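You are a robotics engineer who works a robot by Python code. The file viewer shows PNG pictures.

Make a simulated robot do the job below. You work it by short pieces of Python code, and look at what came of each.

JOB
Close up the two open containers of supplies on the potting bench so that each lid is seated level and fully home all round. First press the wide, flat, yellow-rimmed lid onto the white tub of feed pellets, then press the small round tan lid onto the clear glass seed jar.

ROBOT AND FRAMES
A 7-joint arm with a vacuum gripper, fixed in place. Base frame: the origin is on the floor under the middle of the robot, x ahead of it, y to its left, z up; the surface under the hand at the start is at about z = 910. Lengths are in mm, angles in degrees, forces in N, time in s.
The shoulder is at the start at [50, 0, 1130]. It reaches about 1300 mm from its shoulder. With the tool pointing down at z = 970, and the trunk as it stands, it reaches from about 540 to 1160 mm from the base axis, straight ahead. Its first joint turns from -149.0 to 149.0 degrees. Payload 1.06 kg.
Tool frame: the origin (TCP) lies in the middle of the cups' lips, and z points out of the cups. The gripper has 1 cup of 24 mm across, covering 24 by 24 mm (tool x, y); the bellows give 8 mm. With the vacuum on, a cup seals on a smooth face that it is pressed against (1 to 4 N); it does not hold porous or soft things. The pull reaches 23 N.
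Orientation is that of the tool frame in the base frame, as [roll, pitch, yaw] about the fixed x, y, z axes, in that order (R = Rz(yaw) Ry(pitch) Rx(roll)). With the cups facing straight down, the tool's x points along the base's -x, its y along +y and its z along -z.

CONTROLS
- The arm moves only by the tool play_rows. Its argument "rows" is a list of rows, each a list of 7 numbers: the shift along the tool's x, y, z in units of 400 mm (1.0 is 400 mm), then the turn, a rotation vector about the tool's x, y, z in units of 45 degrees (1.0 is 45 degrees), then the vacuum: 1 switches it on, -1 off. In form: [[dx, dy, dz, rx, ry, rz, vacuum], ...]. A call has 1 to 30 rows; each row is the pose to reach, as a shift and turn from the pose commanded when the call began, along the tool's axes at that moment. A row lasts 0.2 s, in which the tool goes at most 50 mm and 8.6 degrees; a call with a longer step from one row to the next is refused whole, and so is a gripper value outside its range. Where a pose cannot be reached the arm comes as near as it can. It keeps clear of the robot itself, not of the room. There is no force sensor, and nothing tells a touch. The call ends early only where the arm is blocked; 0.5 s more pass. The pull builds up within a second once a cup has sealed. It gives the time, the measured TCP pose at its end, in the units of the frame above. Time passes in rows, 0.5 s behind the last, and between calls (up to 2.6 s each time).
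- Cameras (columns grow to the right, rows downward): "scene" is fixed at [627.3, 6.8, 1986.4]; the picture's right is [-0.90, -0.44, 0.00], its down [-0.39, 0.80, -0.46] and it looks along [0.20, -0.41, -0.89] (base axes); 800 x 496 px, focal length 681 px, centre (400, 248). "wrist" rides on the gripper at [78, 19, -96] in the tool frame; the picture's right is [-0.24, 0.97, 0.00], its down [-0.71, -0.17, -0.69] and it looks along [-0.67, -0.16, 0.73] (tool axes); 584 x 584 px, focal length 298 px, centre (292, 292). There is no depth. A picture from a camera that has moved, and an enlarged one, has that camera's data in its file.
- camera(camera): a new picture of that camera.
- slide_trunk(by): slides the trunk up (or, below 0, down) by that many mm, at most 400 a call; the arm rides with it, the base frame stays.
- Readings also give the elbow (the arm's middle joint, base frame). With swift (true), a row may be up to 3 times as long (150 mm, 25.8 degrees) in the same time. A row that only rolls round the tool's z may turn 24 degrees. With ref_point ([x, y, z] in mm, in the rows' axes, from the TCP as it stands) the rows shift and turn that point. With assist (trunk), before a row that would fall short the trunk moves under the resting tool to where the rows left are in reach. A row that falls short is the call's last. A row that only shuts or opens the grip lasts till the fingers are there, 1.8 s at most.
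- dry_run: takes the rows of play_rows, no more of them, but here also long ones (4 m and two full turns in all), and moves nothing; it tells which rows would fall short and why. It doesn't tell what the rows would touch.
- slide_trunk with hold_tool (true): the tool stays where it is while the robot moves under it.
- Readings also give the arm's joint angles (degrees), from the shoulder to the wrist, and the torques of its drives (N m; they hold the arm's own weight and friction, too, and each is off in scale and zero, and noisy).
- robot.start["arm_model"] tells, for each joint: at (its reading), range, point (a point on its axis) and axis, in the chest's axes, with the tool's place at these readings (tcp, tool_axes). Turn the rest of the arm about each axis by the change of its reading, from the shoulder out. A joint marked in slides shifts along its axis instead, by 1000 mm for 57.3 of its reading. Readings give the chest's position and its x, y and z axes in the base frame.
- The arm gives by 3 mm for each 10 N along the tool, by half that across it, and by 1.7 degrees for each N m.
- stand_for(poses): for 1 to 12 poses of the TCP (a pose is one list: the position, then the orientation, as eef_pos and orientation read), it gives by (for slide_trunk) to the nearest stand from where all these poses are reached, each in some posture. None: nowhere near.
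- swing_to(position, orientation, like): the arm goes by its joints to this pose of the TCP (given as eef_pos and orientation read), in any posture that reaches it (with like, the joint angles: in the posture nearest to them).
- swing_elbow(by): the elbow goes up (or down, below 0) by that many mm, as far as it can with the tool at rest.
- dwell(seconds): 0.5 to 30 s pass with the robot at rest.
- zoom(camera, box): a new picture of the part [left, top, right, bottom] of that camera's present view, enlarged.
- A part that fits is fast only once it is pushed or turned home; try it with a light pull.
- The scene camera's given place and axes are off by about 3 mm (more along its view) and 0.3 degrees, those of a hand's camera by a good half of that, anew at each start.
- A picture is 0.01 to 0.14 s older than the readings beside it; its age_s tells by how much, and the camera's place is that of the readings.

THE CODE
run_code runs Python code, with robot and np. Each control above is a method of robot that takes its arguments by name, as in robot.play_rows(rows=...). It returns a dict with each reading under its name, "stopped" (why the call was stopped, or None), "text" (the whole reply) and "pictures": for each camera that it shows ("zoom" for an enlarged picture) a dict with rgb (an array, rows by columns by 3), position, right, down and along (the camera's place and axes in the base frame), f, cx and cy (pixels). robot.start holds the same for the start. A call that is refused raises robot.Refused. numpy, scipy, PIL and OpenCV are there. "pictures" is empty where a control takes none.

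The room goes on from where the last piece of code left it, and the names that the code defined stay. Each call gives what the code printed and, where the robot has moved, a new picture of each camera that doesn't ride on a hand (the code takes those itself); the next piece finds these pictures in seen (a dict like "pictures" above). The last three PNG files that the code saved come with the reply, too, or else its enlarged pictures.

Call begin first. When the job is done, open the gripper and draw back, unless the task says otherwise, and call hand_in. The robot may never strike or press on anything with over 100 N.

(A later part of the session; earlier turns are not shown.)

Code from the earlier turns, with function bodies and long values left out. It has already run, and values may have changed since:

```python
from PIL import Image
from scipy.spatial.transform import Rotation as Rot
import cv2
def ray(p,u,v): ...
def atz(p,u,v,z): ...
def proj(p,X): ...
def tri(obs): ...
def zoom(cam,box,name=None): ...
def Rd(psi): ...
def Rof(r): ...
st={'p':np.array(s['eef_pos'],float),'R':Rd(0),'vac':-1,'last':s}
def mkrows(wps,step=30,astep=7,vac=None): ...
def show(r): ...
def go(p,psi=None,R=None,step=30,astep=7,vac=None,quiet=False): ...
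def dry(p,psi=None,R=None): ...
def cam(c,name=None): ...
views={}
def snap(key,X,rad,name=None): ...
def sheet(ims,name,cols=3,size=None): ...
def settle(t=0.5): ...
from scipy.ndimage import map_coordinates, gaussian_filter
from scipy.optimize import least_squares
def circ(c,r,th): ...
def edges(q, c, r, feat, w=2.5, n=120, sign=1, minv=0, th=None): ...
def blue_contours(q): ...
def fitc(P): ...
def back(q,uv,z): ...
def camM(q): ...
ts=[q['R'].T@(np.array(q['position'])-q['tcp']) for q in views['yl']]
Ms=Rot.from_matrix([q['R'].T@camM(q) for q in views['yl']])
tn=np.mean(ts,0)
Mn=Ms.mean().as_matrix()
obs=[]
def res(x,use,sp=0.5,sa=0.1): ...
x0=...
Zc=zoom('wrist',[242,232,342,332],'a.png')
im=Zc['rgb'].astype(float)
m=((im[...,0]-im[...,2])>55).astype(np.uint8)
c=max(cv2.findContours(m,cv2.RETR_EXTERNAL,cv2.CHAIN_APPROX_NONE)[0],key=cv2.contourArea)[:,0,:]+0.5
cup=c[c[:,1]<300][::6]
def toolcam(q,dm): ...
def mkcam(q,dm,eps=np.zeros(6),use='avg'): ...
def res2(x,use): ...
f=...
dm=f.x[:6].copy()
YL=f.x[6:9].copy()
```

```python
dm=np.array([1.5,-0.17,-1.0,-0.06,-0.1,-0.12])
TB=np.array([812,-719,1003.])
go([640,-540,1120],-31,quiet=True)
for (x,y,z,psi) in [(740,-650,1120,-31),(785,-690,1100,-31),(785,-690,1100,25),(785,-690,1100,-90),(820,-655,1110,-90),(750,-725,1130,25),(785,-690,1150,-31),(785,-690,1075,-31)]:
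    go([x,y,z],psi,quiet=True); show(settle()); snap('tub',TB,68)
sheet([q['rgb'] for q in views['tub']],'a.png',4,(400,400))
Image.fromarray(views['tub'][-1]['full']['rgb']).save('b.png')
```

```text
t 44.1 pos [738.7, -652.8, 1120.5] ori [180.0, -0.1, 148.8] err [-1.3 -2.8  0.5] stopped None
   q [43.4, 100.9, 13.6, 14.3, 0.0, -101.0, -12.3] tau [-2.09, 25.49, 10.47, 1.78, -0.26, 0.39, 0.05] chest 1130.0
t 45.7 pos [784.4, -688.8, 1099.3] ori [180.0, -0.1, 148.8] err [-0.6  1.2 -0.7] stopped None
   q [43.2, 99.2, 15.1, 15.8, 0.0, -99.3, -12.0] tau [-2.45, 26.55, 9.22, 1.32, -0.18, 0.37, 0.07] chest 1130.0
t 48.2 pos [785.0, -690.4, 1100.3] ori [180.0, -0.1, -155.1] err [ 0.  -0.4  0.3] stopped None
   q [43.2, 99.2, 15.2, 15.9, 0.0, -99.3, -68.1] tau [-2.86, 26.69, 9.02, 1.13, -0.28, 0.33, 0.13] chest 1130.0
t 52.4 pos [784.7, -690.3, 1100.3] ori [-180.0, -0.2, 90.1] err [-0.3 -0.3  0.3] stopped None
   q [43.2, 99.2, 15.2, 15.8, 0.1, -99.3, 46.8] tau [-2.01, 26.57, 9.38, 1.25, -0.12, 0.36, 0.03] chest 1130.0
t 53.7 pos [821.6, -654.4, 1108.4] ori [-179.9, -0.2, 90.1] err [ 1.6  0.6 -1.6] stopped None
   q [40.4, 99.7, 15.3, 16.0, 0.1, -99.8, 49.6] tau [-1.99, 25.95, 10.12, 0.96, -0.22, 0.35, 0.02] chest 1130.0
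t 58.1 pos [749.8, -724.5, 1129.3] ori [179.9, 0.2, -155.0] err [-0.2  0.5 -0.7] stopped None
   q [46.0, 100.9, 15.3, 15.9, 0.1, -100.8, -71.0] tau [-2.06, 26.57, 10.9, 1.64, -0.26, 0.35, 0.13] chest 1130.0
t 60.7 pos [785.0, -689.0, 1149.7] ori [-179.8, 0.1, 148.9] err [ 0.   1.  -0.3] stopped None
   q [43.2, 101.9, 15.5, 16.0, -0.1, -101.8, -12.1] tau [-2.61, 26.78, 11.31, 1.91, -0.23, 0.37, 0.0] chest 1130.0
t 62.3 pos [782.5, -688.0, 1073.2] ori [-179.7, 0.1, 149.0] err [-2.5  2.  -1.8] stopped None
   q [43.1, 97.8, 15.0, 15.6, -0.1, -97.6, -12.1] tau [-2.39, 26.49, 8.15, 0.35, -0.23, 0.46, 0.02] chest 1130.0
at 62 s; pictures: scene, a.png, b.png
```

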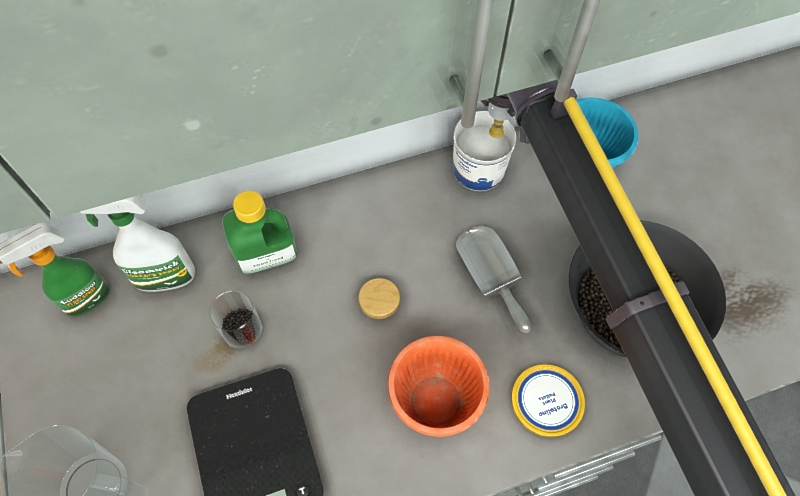

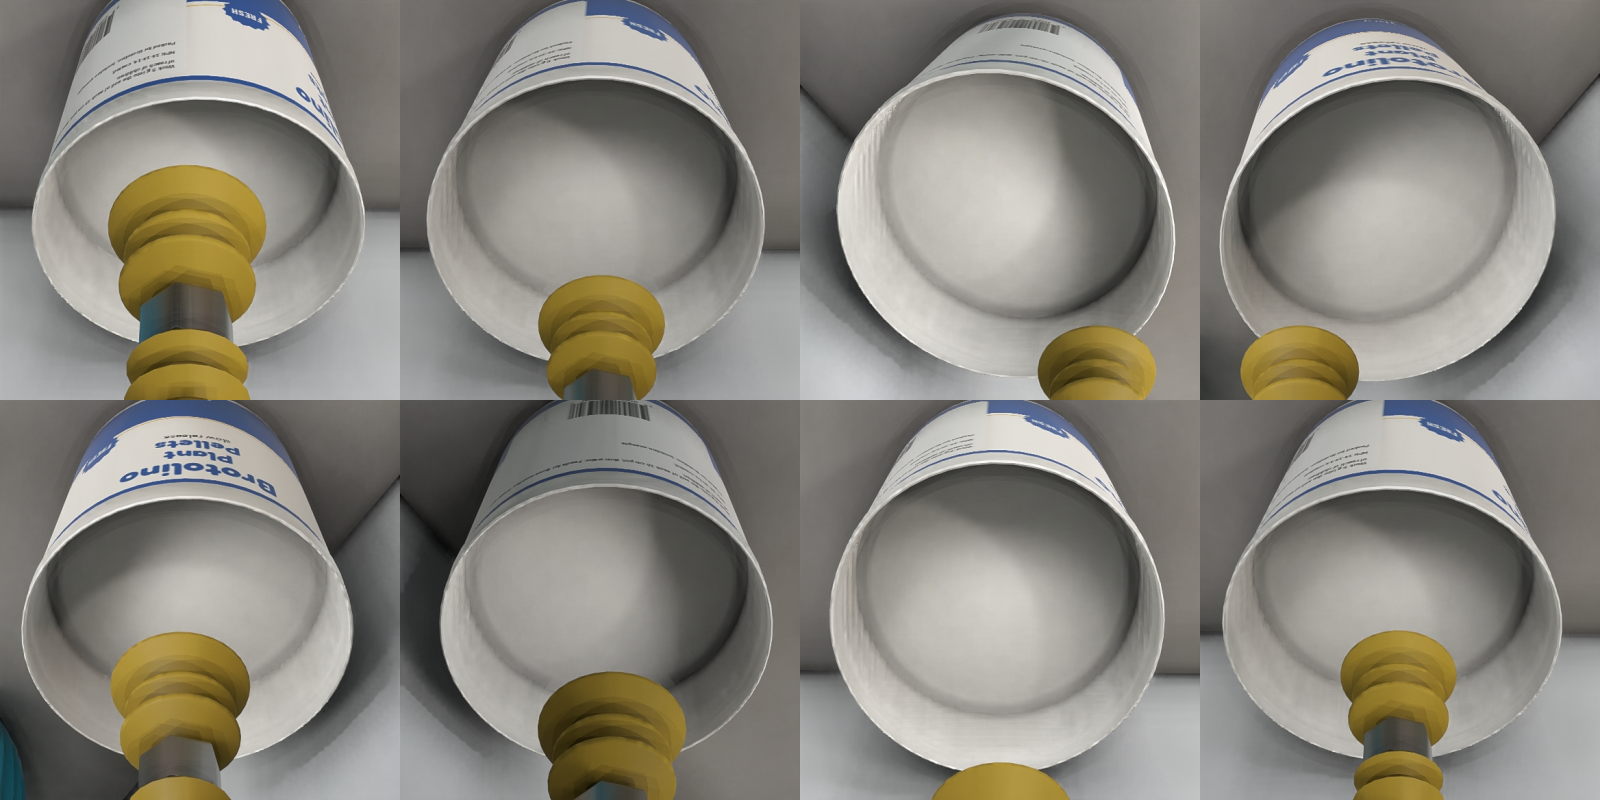

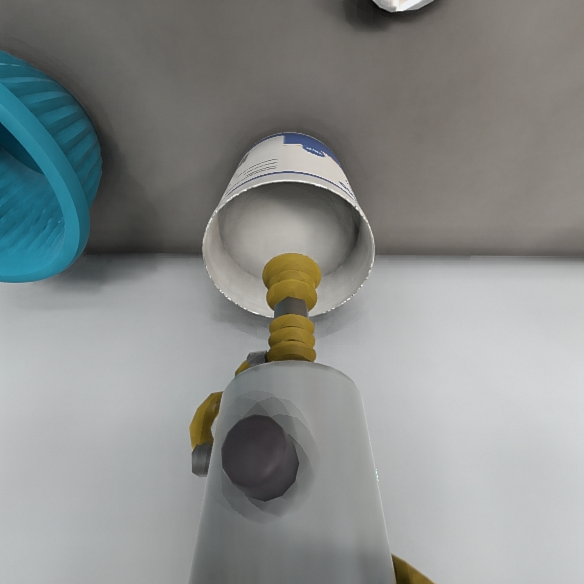

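```python
man=[[(32,222),(365,222),(198,99),(100,127),(300,127),(90,315)],[(27,220),(364,220),(195,80),(100,340)],[(37,210),(374,240),(182,72),(200,376)],[(20,240),(355,215),(200,80),(190,379)],[(22,232),(353,230),(190,97)],[(41,225),(372,225),(212,86)],[(31,215),(364,215),(195,63)],[(23,222),(361,222),(190,88)]]
V=views['tub']
def fit_multi(V,pts,x0,sp=0.45,sa=0.05,sig=0.3,extra=None):
    def rs(x):
        out=[]
        for i,(q,uv) in enumerate(zip(V,pts)):
            e=x[4+6*i:10+6*i];cq=mkcam(q,dm,e);out+=[e[:3]/sp,e[3:]/sa]
            if len(uv)==0: continue
            d=(np.linalg.norm(back(cq,uv,x[2])[:,:2]-x[:2],axis=1)-x[3])/sig
            out.append(np.sign(d)*np.sqrt(np.log1p(d*d)))
        return np.concatenate(out)
    f=least_squares(rs,np.r_[x0,np.zeros(6*len(V))]);C=np.linalg.inv(f.jac.T@f.jac)
    return f.x[:4],f.x[4:].reshape(-1,6),np.sqrt(np.diag(C))[:4]
pts=[np.array(m,float)*584/400 for m in man]
x,E,sd=fit_multi(V,pts,[812,-719,1003,56],sig=2);print(x,sd)
def ridge(q,s=1.3):
    g=q['rgb'].astype(float).mean(2);return gaussian_filter(g,s)-gaussian_filter(g,3*s)
def notcup(q,uv):
    im=q['rgb'].astype(float);m=cv2.dilate(((im[...,0]-im[...,2])>45).astype(np.uint8),np.ones((15,15),np.uint8))
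    return uv[m[uv[:,1].astype(int),uv[:,0].astype(int)]==0]
for w in (2,1.2):
    pts=[notcup(q,edges(mkcam(q,dm,e),x[:3],x[3],ridge(q),w=w,sign=0,minv=4)) for q,e in zip(V,E)]
    x,E,sd=fit_multi(V,pts,x);print(x,sd,[len(p) for p in pts])
print(E)
def overlay(q,cq,circs,pts=None):
    im=q['rgb'].copy()
    for c in circs:
        for u in proj(cq,circ(c[:3],c[3],np.linspace(0,2*np.pi,90))): cv2.circle(im,(int(u[0]),int(u[1])),1,(255,0,0),-1)
    if pts is not None:
        for u in pts: cv2.circle(im,(int(u[0]),int(u[1])),1,(0,200,0),-1)
    return im
sheet([overlay(q,mkcam(q,dm,e),[x],p) for q,e,p in list(zip(V,E,pts))[1:7]],'a.png',3)
TUB=x.copy()
for q,p in zip(V,pts): print(np.round(fitc(back(mkcam(q,dm),p,x[2])),2))
```

```text
[ 808.32 -715.54 1017.77   54.25] [0.79 0.79 1.54 0.51]
[ 808.08 -715.32 1017.68   54.11] [0.22 0.23 0.42 0.11] [105, 104, 102, 102, 101, 101, 108, 109]
[ 808.08 -715.31 1017.69   54.1 ] [0.22 0.23 0.42 0.11] [105, 104, 102, 103, 100, 100, 107, 109]
[[ 0.04 -0.74  0.28 -0.03 -0.01 -0.01]
 [-0.25  0.42  0.1  -0.01 -0.01  0.  ]
 [ 0.32  0.12 -0.61  0.01  0.    0.  ]
 [ 0.28 -0.07 -0.42 -0.   -0.    0.  ]
 [-0.33  0.03  0.01  0.01  0.02 -0.  ]
 [-0.14 -0.23  0.48  0.   -0.   -0.  ]
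 [-0.24 -0.44 -0.07 -0.01  0.   -0.  ]
 [ 0.32  0.91  0.22 -0.01 -0.02  0.01]]
[ 807.83 -714.27   54.01    0.14]
[ 808.26 -715.66   54.06    0.11]
[ 808.12 -715.47   54.3     0.11]
[ 807.82 -715.46   54.25    0.14]
[ 808.46 -715.35   54.11    0.17]
[ 807.88 -715.14   53.96    0.08]
[ 808.32 -714.85   54.13    0.15]
[ 807.58 -716.07   54.      0.12]
at 62 s; pictures: a.png
```

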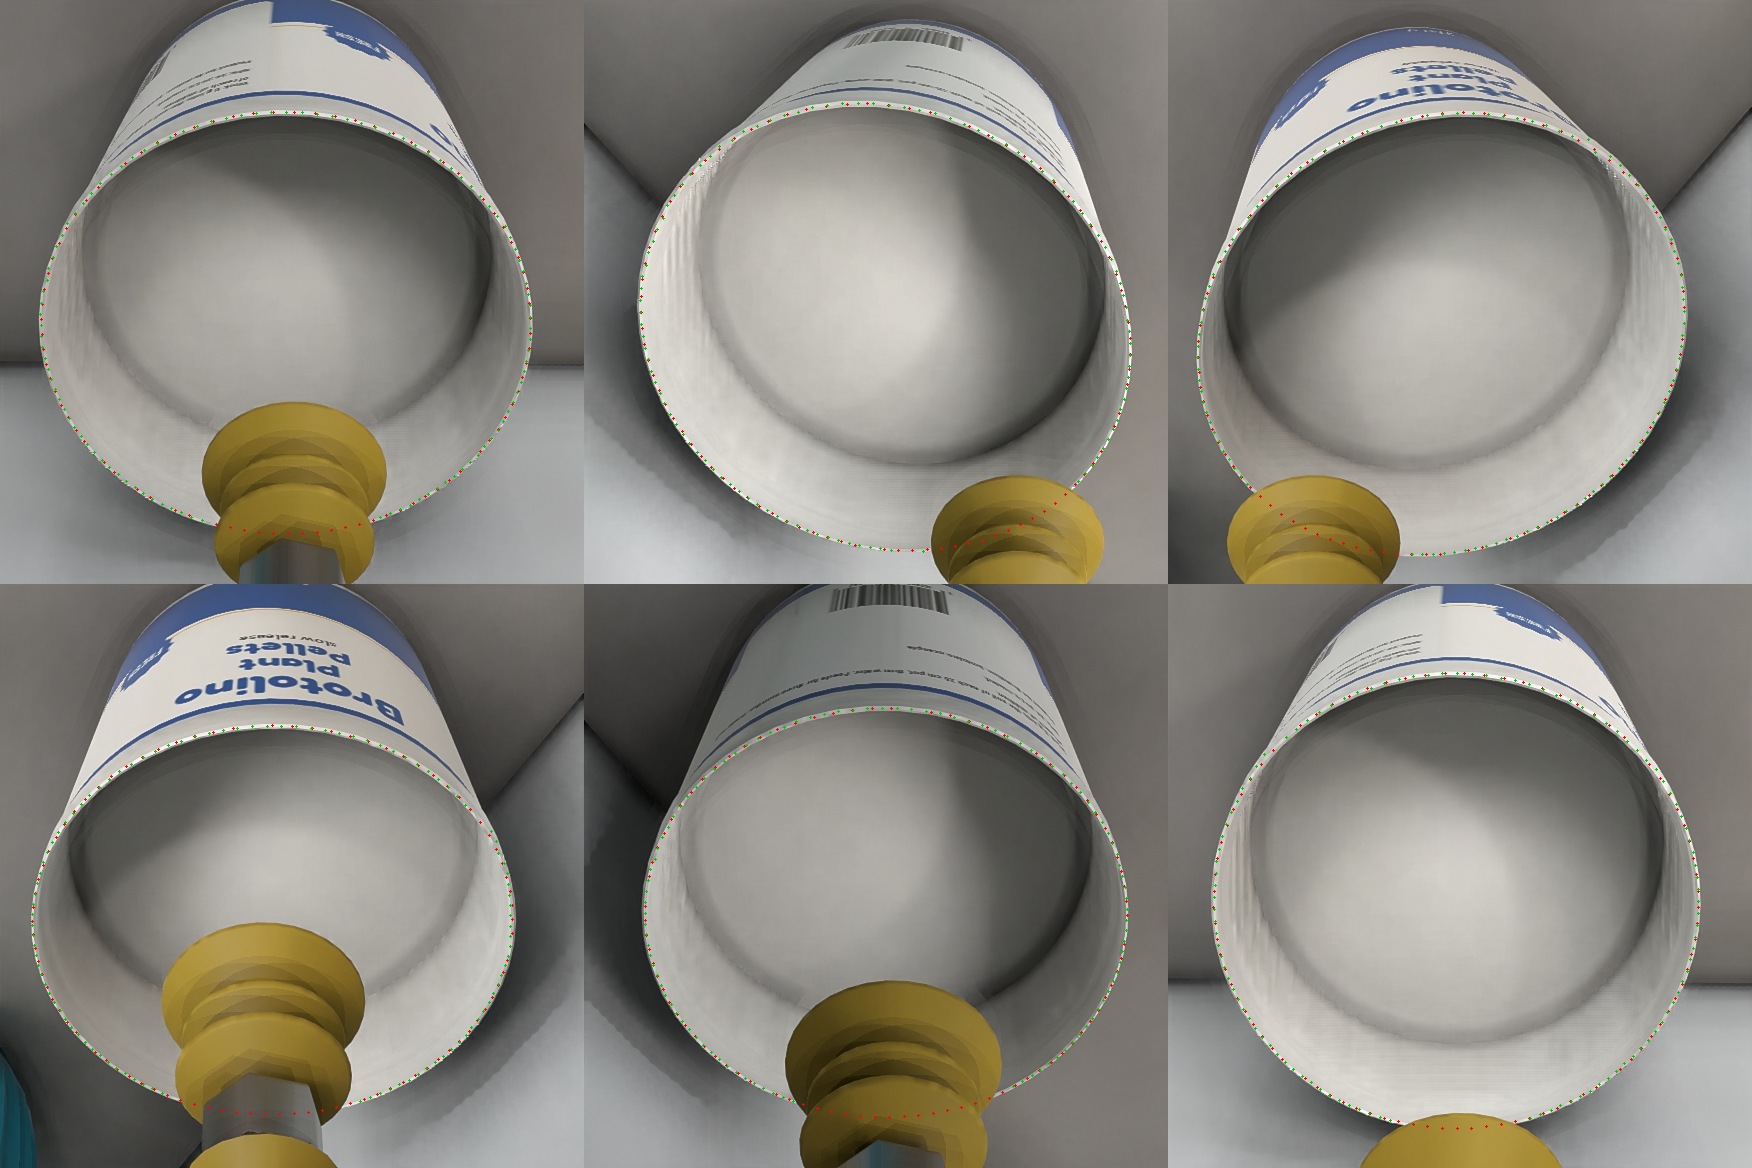

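```python
# lid outer silhouette
for q in views['yl'][:6]:
    im=q['rgb'].astype(float);m=((im[...,0]-im[...,2])>45).astype(np.uint8)
    c=max(cv2.findContours(m,cv2.RETR_EXTERNAL,cv2.CHAIN_APPROX_NONE)[0],key=cv2.contourArea)[:,0,:]+0.5
    cq=mkcam(q,dm)
    print(np.round(fitc(back(cq,c,918.5)),2),np.round(fitc(back(cq,blue_contours(q)[0],918.5)),2))
go([740,-650,1120],-31,quiet=True)
go([537.4,-353.8,1100],-31,quiet=True)
go([537.4,-353.8,935],-31,step=20);show(settle())
q=snap('ylnear',YL,66,'a.png')
Image.fromarray(q['full']['rgb']).save('b.png')
```

```text
[ 537.42 -354.51   57.86    0.15] [ 537.33 -354.56   47.98    0.08]
[ 537.73 -353.88   57.86    0.11] [ 537.6  -354.09   48.03    0.08]
[ 537.59 -353.51   57.81    0.08] [ 537.64 -353.79   47.98    0.08]
[ 537.59 -353.95   58.06    0.18] [ 537.57 -353.98   48.11    0.08]
[ 537.39 -353.32   57.96    0.19] [ 537.41 -353.36   48.02    0.08]
[ 537.03 -353.82   57.9     0.12] [ 537.18 -353.92   48.01    0.08]
t 68.6 pos [537.6, -353.0, 934.9] ori [-179.8, 0.1, 149.0] err [ 0.2  0.8 -0.1] stopped None
   q [35.9, 89.8, 3.2, 3.7, -0.2, -89.7, -4.9] tau [-2.63, 16.04, 3.74, -2.78, -0.18, 0.23, 0.15] chest 1130.0
t 69.1 pos [537.6, -353.0, 934.6] ori [-179.8, 0.1, 149.0] err [ 0.2  0.8 -0.4] stopped None
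   q [35.9, 89.8, 3.3, 3.7, -0.2, -89.7, -4.9] tau [-3.06, 15.4, 3.76, -3.07, -0.17, 0.34, 0.06] chest 1130.0
at 69 s; pictures: scene, a.png, b.png
```

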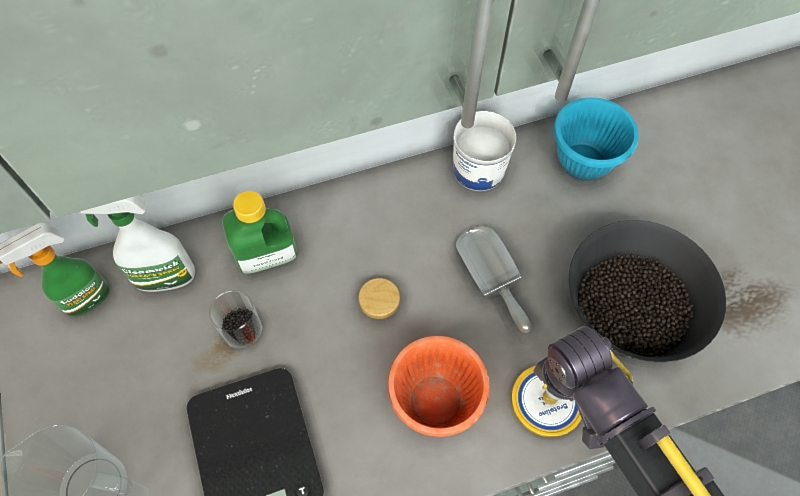

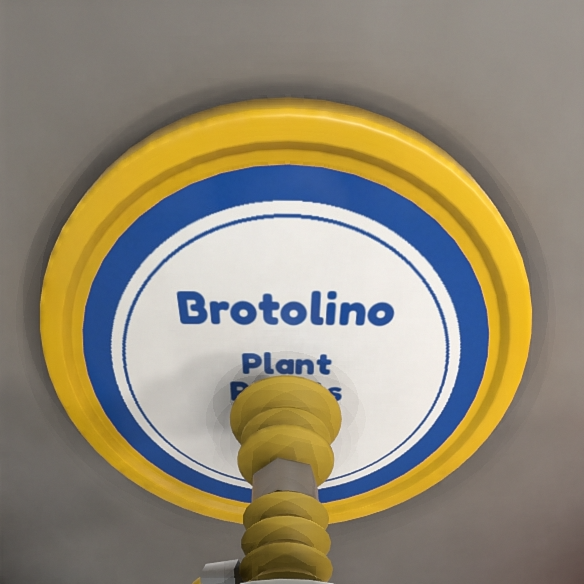

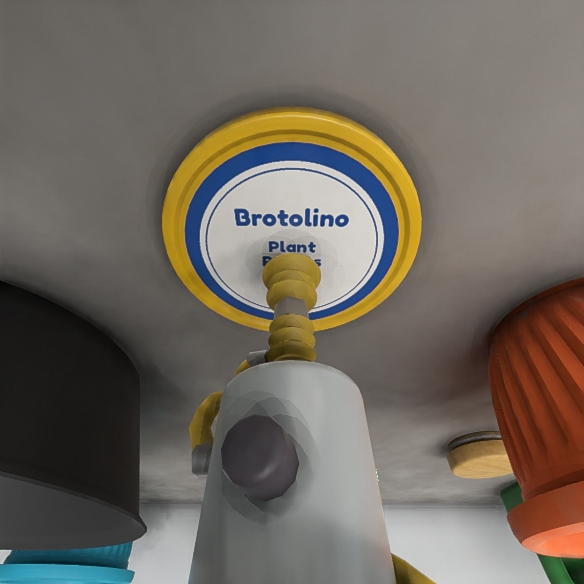

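```python
def blue_pts(q):
    im=q['rgb'].astype(float)
    m=((im[...,2]-im[...,0])>25).astype(np.uint8)
    n,lab,stt,_=cv2.connectedComponentsWithStats(m)
    k=1+np.argmax(stt[1:,4]); m=(lab==k).astype(np.uint8)
    cs,h=cv2.findContours(m,cv2.RETR_LIST,cv2.CHAIN_APPROX_NONE)
    return np.vstack([c[:,0,:]+0.5 for c in cs])[::4]
def lidfit(cq,uv,c0,n0=(0,0,1),radii=(48.06,41.89),tilt=True):
    d=np.array(cq['along'])+np.outer((uv[:,0]-cq['cx'])/cq['f'],cq['right'])+np.outer((uv[:,1]-cq['cy'])/cq['f'],cq['down']);o=np.array(cq['position'])
    def rs(x):
        n=np.array([np.radians(x[3]),np.radians(x[4]),1.]) if tilt else np.array([0,0,1.]);n/=np.linalg.norm(n)
        P=o+d*(((x[:3]-o)@n)/(d@n))[:,None];r=np.linalg.norm(P-x[:3],axis=1)
        e=r[:,None]-np.array(radii)[None];return e[np.arange(len(e)),np.abs(e).argmin(1)]
    f=least_squares(rs,np.r_[c0,0,0],loss='cauchy',f_scale=1.0);f=least_squares(rs,f.x,loss='cauchy',f_scale=0.2)
    return f.x,float(np.median(np.abs(f.fun)))
print(lidfit(toolcam(q,dm),blue_pts(q),[0,0,16]),lidfit(toolcam(q,dm),blue_pts(q),[0,0,16],tilt=False))
print(lidfit(mkcam(q,dm),blue_pts(q),YL))
```

```text
(array([-0.11,  0.03, 16.48,  0.15,  0.2 ]), 0.07149980395433175) (array([-0.16,  0.06, 16.57,  0.  ,  0.  ]), 0.0764686645286794)
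(array([ 537.35, -354.03,  918.08,    0.04,   -0.1 ]), 0.0714998013770618)
at 69 s; pictures: none, as the robot has not moved
```

```python
go([537.4,-353.8,921],step=5,quiet=True)
go([537.4,-353.8,915],step=2,vac=1)
show(settle(1.2))
q=snap('tmp',YL,66,'a.png');print(lidfit(toolcam(q,dm),blue_pts(q),[0,0,-3]))
go([537.4,-353.8,950],step=6)
q=snap('tmp',[537.4,-353.8,950],66,'b.png');print(lidfit(toolcam(q,dm),blue_pts(q),[0,0,0]))
```

```text
t 70.9 pos [537.0, -353.7, 918.0] ori [-179.8, 0.2, 149.0] err [-0.4  0.1  3. ] stopped None
   q [35.9, 88.2, 3.3, 3.7, -0.2, -88.0, -4.9] tau [-2.96, -3.88, 2.46, -4.1, -0.23, 0.24, 0.03] chest 1130.2
t 72.1 pos [536.8, -353.5, 916.1] ori [-179.8, 0.2, 149.0] err [-0.6  0.3  1.1] stopped None
   q [35.9, 88.1, 3.3, 3.7, -0.2, -87.9, -4.9] tau [-2.07, -1.42, 1.76, -3.82, -0.21, 0.31, 0.06] chest 1130.0
(array([-0.23,  0.06, -1.13,  0.25,  0.18]), 0.08250585410670652)
t 73.6 pos [536.0, -353.1, 948.7] ori [-179.8, 0.1, 149.0] err [-1.4  0.7 -1.3] stopped None
   q [35.9, 91.1, 3.3, 3.7, -0.2, -91.0, -4.9] tau [-2.27, 2.87, 4.04, -2.74, -0.09, 0.36, 0.17] chest 1130.0
(array([-0.24,  0.07, -0.86,  0.14,  0.18]), 0.08029644813205294)
at 74 s; pictures: scene, a.png, b.png
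```

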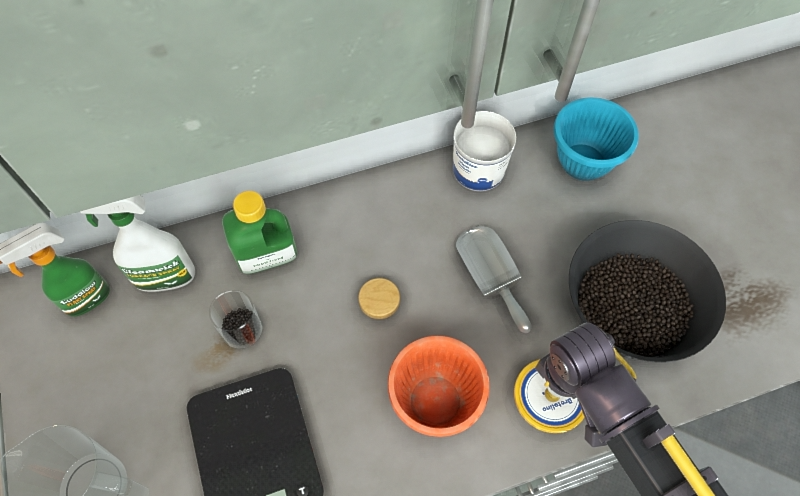

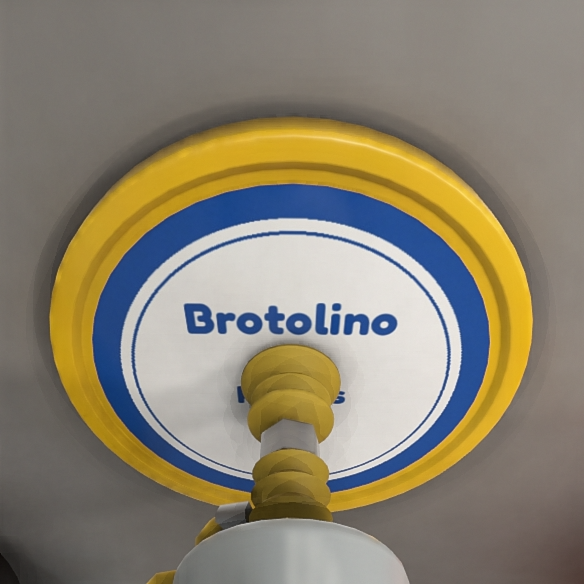

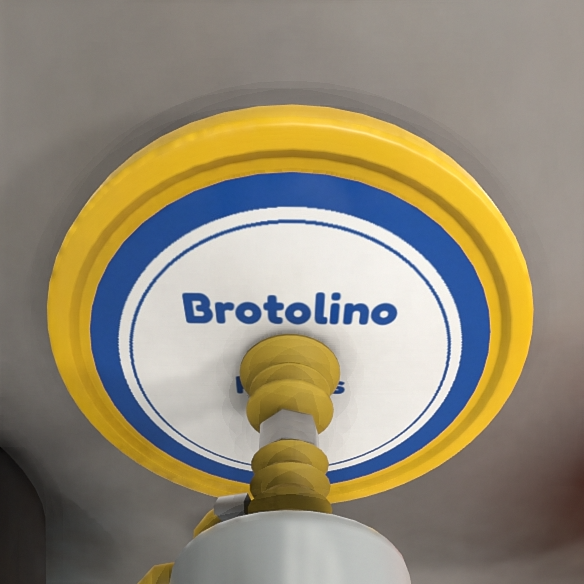

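```python
go([537.4,-353.8,1100],step=20,quiet=True)
go([770,-677,1100],step=25,quiet=True)
go([TUB[0],TUB[1],1075],step=10);show(settle())
q=snap('hov',[TUB[0],TUB[1],1060],80,'a.png');print(lidfit(toolcam(q,dm),blue_pts(q),[0,0,0]))
Image.fromarray(overlay(q,mkcam(q,dm),[TUB])).save('a.png')
zoom('scene',[420,85,553,195],'b.png')
```

```text
t 81.0 pos [807.6, -714.9, 1075.7] ori [-179.8, 0.0, 149.0] err [-0.48  0.41  0.7 ] stopped None
   q [43.3, 97.5, 16.2, 16.5, -0.1, -97.4, -12.3] tau [-2.08, 5.58, 4.54, -3.38, -0.1, 0.47, 0.06] chest 1130.0
t 81.5 pos [807.4, -714.6, 1075.8] ori [-179.8, 0.0, 149.0] err [-0.68  0.71  0.8 ] stopped None
   q [43.3, 97.5, 16.1, 16.5, -0.1, -97.4, -12.3] tau [-1.45, 5.71, 4.95, -3.11, -0.14, 0.35, 0.07] chest 1130.0
(array([-0.27,  0.09,  0.41,  0.21,  0.11]), 0.07127865781050957)
at 82 s; pictures: scene, a.png, b.png
```

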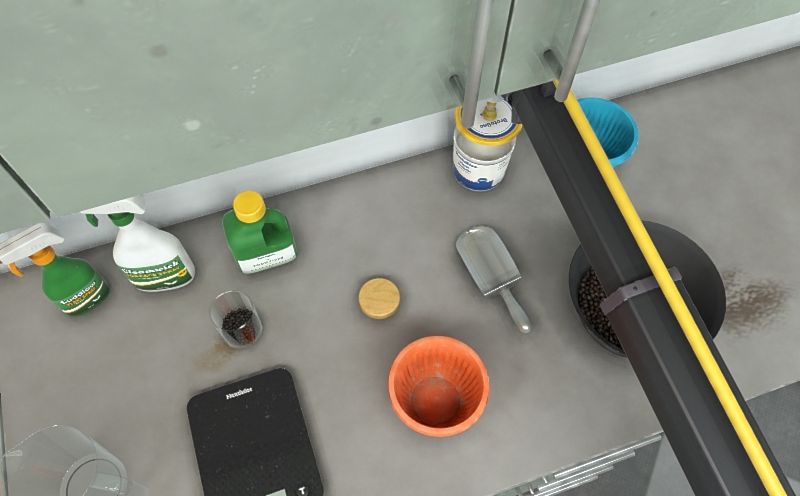

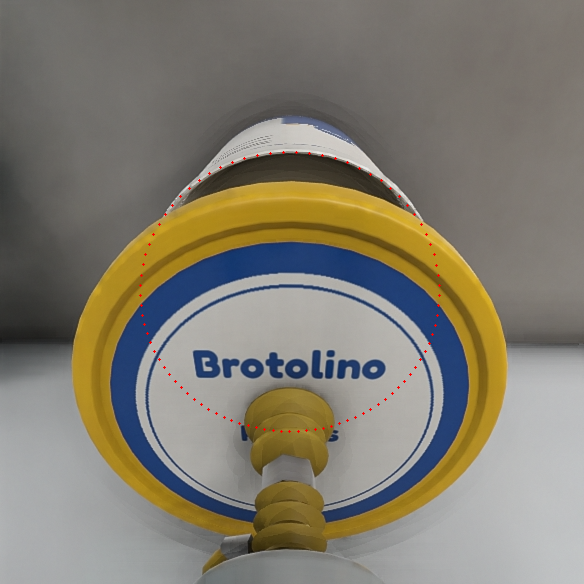

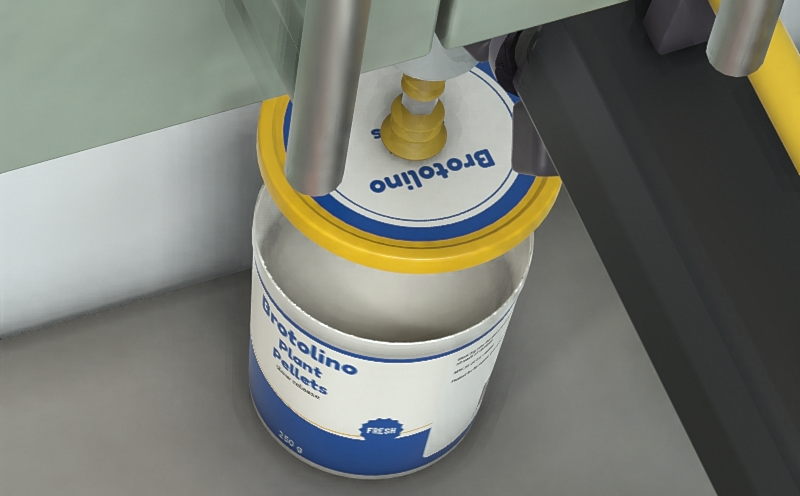

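```python
def rimcheck():
    f=cam('wrist');c=proj(f,[TUB[0]-35,TUB[1]+35,TUB[2]])[0]
    q=snap('hov',[TUB[0]-12,TUB[1]+12,TUB[2]],58)
    cq=mkcam(q,dm)
    th=np.radians(np.linspace(135-55,135+55,80))
    uv=edges(cq,TUB[:3],TUB[3],ridge(q,1.5),w=2.5,sign=0,minv=4,th=th)
    uv=notcup(q,uv)
    P=back(cq,uv,TUB[2])
    f=least_squares(lambda x:np.linalg.norm(P[:,:2]-x,axis=1)-TUB[3],TUB[:2],loss='cauchy',f_scale=0.2)
    Image.fromarray(overlay(q,cq,[],uv)).save('a.png')
    q2=snap('hov',st['p'],66);c2=mkcam(q2,dm)
    L,_=lidfit(c2,blue_pts(q2),st['p'])
    print('rim',f.x,len(uv),np.median(np.abs(f.fun)),'lid',L,'rim-lid',f.x-L[:2])
rimcheck()
go([TUB[0],TUB[1],1062],step=5);settle();rimcheck()
```

```text
rim [ 808.17 -714.56] 62 0.062197170703036875 lid [ 807.62 -714.96 1074.48    0.09    0.01] rim-lid [0.55 0.4 ]
t 82.5 pos [809.0, -715.6, 1061.4] ori [-179.8, 0.0, 149.0] err [ 0.92 -0.29 -0.6 ] stopped None
   q [43.3, 96.8, 16.1, 16.5, -0.1, -96.7, -12.3] tau [-1.89, 5.71, 5.41, -3.16, -0.13, 0.33, 0.13] chest 1130.0
rim [ 808.15 -715.63] 53 0.047758081503836536 lid [ 808.83 -715.82 1061.11    0.12   -0.05] rim-lid [-0.69  0.19]
at 83 s; pictures: scene, a.png
```

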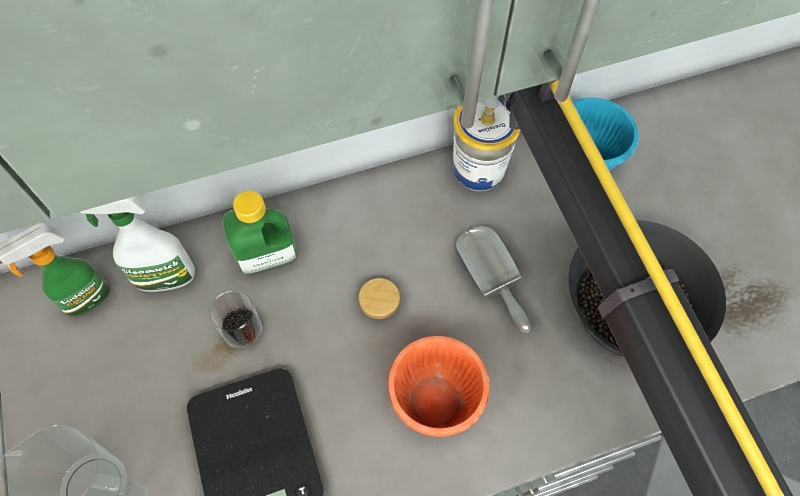

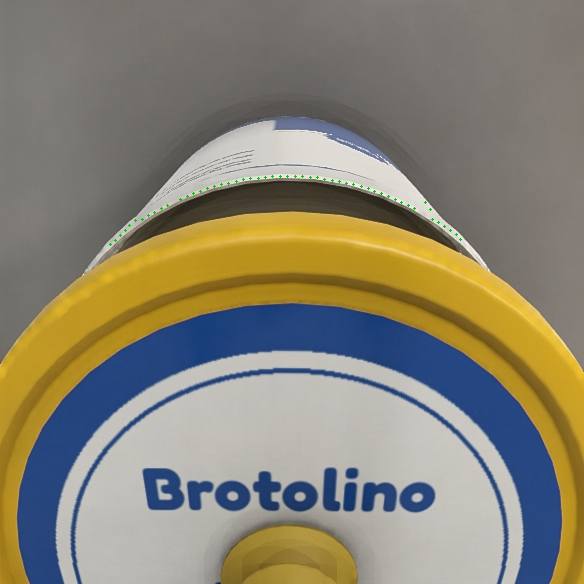

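```python
def probe(p,step=2,name=None):
    go(p,step=step,quiet=True);r=settle()
    q=snap('press',np.r_[st['p'][:2],r['eef_pos'][2]],66,name);uv=blue_pts(q)
    Lt,_=lidfit(toolcam(q,dm),uv,[0,0,0]);cq=mkcam(q,dm,use='meas');Lb,_=lidfit(cq,uv,r['eef_pos'])
    print('cmd',st['p'],'pos',r['eef_pos'],r['orientation'],'tau',r['joint torques'][1:4],r['joint torques'][5],'\n     lid/tool',Lt,'lid/base',Lb)
    return r
P=np.array([TUB[0]-0.2,TUB[1]+0.2])
ims=[]
for z in (1034,1029,1026,1023):
    r=probe([*P,z],step=5 if z>1030 else 1.5)
    ims.append(zoom('scene',[420,100,553,183])['rgb'])
    if r['joint torques'][1]<-3: break
sheet(ims,'a.png',2)
```

```text
cmd [ 807.88 -715.11 1034.  ] pos [808.6, -715.9, 1033.3] [-179.8, 0.0, 149.0] tau [6.1, 4.4, -3.15] 0.34 
     lid/tool [-0.23  0.08  0.62  0.22  0.13] lid/base [ 808.09 -715.8  1032.65    0.18   -0.03]
cmd [ 807.88 -715.11 1029.  ] pos [808.2, -715.0, 1028.4] [-179.8, 0.0, 149.0] tau [5.59, 4.12, -3.32] 0.41 
     lid/tool [-0.23  0.08  0.72  0.16  0.12] lid/base [ 808.44 -715.2  1027.25    0.13    0.02]
cmd [ 807.88 -715.11 1026.  ] pos [807.7, -715.8, 1026.0] [-179.8, 0.0, 149.0] tau [5.71, 4.28, -3.24] 0.35 
     lid/tool [-0.25  0.07  0.83  0.16  0.12] lid/base [ 807.75 -715.82 1025.14    0.14    0.02]
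cmd [ 807.88 -715.11 1023.  ] pos [807.4, -715.0, 1023.4] [-179.8, 0.0, 149.0] tau [6.59, 4.01, -3.67] 0.36 
     lid/tool [-0.23  0.08  0.84  0.21  0.13] lid/base [ 808.03 -715.95 1022.22    0.19   -0.06]
at 89 s; pictures: scene, a.png
```

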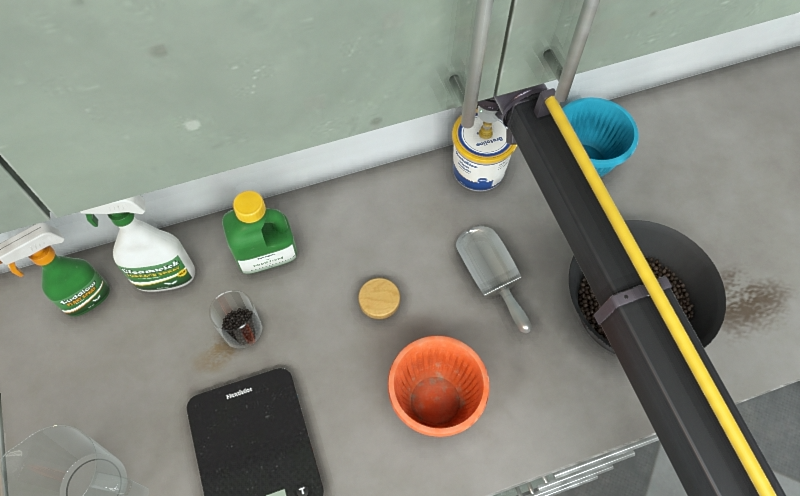

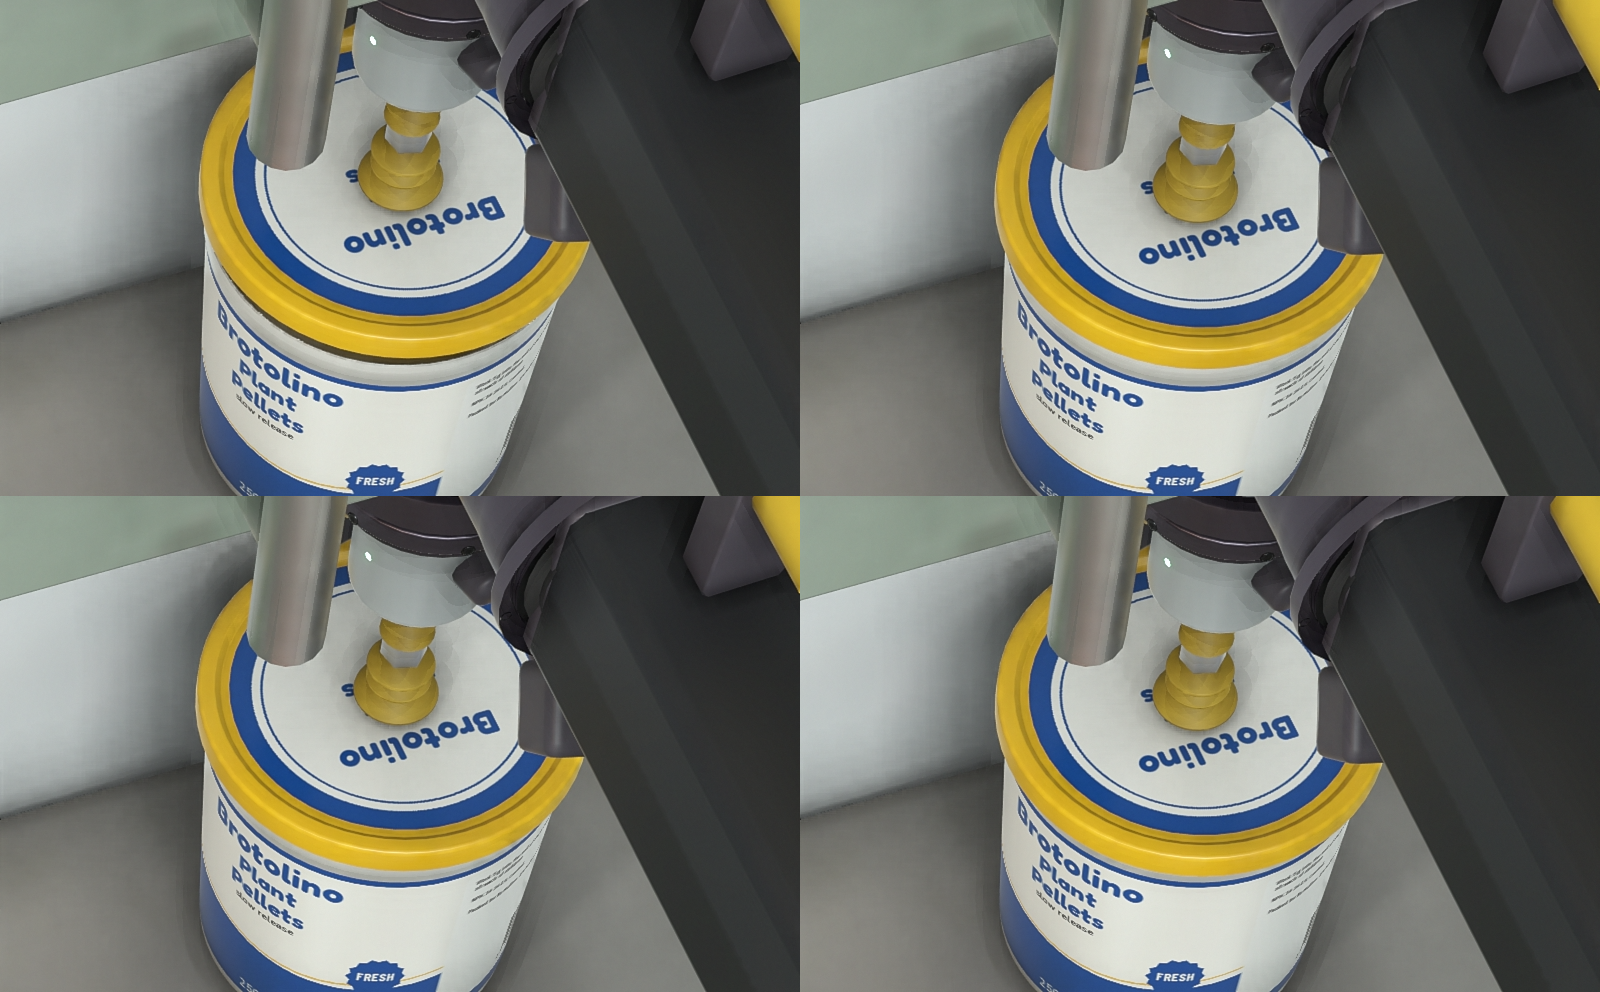

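```python
def scene_lid():
    q=zoom('scene',[420,100,553,183]);im=q['rgb'].astype(float)
    # white/blue inner edge and blue/yellow outer edge, front arc only
    feat=gaussian_filter(im[...,2]-im[...,0],0.8)
    prof=[]
    for u in (330,390,450):
        col=feat[250:420,u-2:u+3].mean(1)
        idx=np.where((col[:-1]>0)&(col[1:]<=0)&(np.r_[col[6:],np.zeros(5)]<-60))[0]
        prof.append(250+idx[0]+col[idx[0]]/(col[idx[0]]-col[idx[0]+1]) if len(idx) else np.nan)
    return q,np.array(prof)
q,pr=scene_lid();print(pr,'px/mm',proj(q,[[774,-681,1020],[774,-681,1019]]))
ims=[]
for z in (1021,1019,1017,1015):
    r=probe([*P,z],step=1)
    q,pr=scene_lid();print('     scene',pr);ims.append(q['rgb'])
    if r['joint torques'][1]<-15: break
sheet(ims,'a.png',2)
```

```text
[324.52 337.68 332.49] px/mm [[474.38 328.13]
 [473.93 330.15]]
cmd [ 807.88 -715.11 1021.  ] pos [807.8, -715.0, 1021.4] [-179.8, 0.0, 149.0] tau [5.44, 4.87, -3.6] 0.39 
     lid/tool [-0.24  0.09  0.91  0.17  0.16] lid/base [ 807.8  -715.8  1020.26    0.11   -0.05]
     scene [330.36 343.27 337.76]
cmd [ 807.88 -715.11 1019.  ] pos [807.7, -714.9, 1021.0] [-179.8, 0.0, 149.0] tau [2.98, 3.52, -4.62] 0.25 
     lid/tool [-0.24  0.1   0.55  0.24  0.18] lid/base [ 807.7  -715.69 1020.17    0.14   -0.09]
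     scene [330.55 343.47 337.97]
cmd [ 807.88 -715.11 1017.  ] pos [806.5, -715.0, 1019.0] [-179.8, 0.0, 149.0] tau [0.6, 3.27, -4.27] 0.21 
     lid/tool [-0.24  0.07 -0.06  0.22  0.21] lid/base [ 806.69 -715.51 1019.33    0.13   -0.1 ]
     scene [330.55 344.01 339.09]
cmd [ 807.88 -715.11 1015.  ] pos [807.7, -714.0, 1017.8] [-179.8, 0.1, 149.0] tau [-2.55, 1.98, -4.83] 0.02 
     lid/tool [-0.24  0.08 -1.12  0.26  0.21] lid/base [ 807.86 -715.28 1018.81    0.1    -0.07]
     scene [330.69 344.12 339.2 ]
at 93 s; pictures: scene, a.png
```

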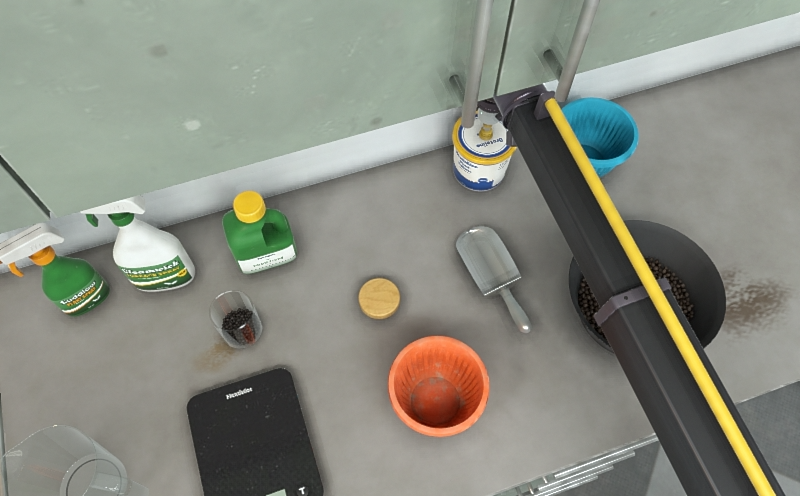

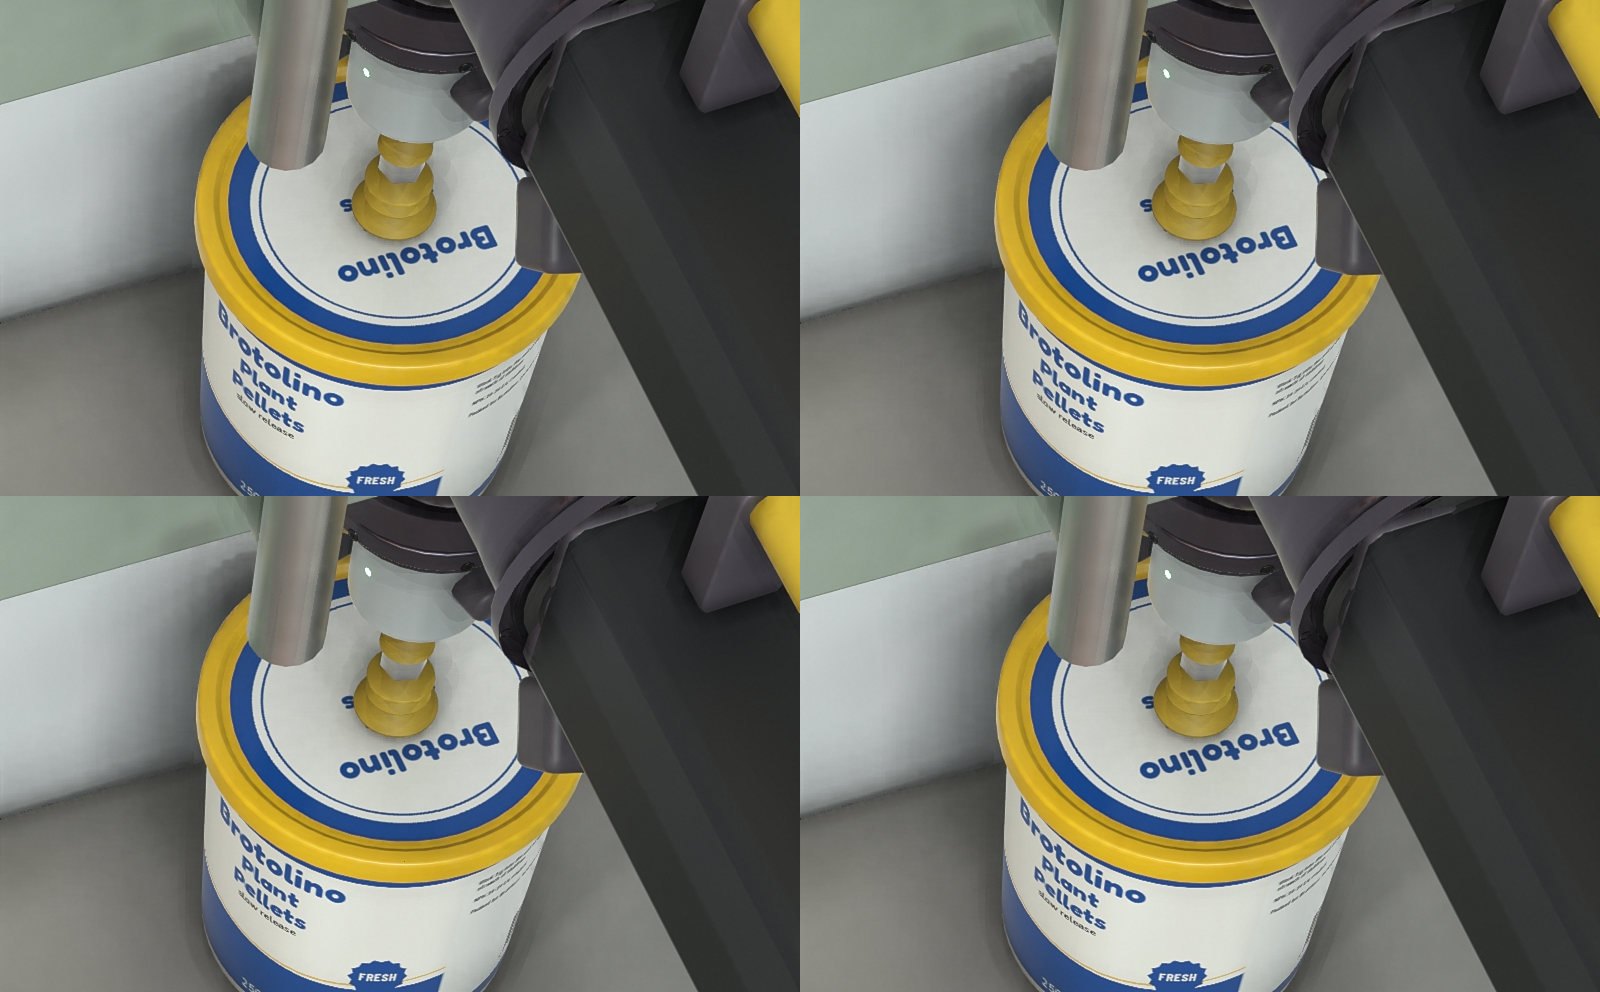

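```python
ims=[]
for z in (1012,1009,1006,1003):
    r=probe([*P,z],step=1)
    q,pr=scene_lid();print('     scene',pr,'F~',round((5.7-r['joint torques'][1])/0.92,1));ims.append(q['rgb'])
    if r['joint torques'][1]<-32: break
sheet(ims,'a.png',2)
```

```text
cmd [ 807.88 -715.11 1012.  ] pos [807.4, -713.2, 1017.5] [-179.8, 0.2, 148.8] tau [-4.94, 2.99, -4.49] 0.3 
     lid/tool [-0.24  0.07 -2.34  0.3   0.19] lid/base [ 807.42 -714.99 1019.8     0.07   -0.02]
     scene [330.98 344.23 339.2 ] F~ 11.6
cmd [ 807.88 -715.11 1009.  ] pos [807.0, -715.6, 1015.6] [-179.8, 0.3, 149.0] tau [-6.04, 3.07, -5.03] 0.02 
     lid/tool [-0.23  0.07 -3.85  0.32  0.17] lid/base [ 807.24 -715.52 1019.03    0.04   -0.04]
     scene [331.15 344.48 339.41] F~ 12.8
cmd [ 807.88 -715.11 1006.  ] pos [807.4, -714.4, 1013.4] [-179.8, 0.3, 149.0] tau [-8.59, 1.06, -7.46] -0.01 
     lid/tool [-0.23  0.08 -5.7   0.35  0.24] lid/base [ 807.59 -715.09 1019.02    0.07   -0.07]
     scene [331.27 344.61 339.62] F~ 15.5
cmd [ 807.88 -715.11 1003.  ] pos [806.8, -714.6, 1011.4] [-179.8, 0.3, 149.0] tau [-10.02, 0.68, -7.07] -0.01 
     lid/tool [-0.23  0.08 -7.29  0.32  0.19] lid/base [ 807.78 -715.54 1019.07    0.02   -0.04]
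     scene [331.33 344.74 339.74] F~ 17.1
at 98 s; pictures: scene, a.png
```

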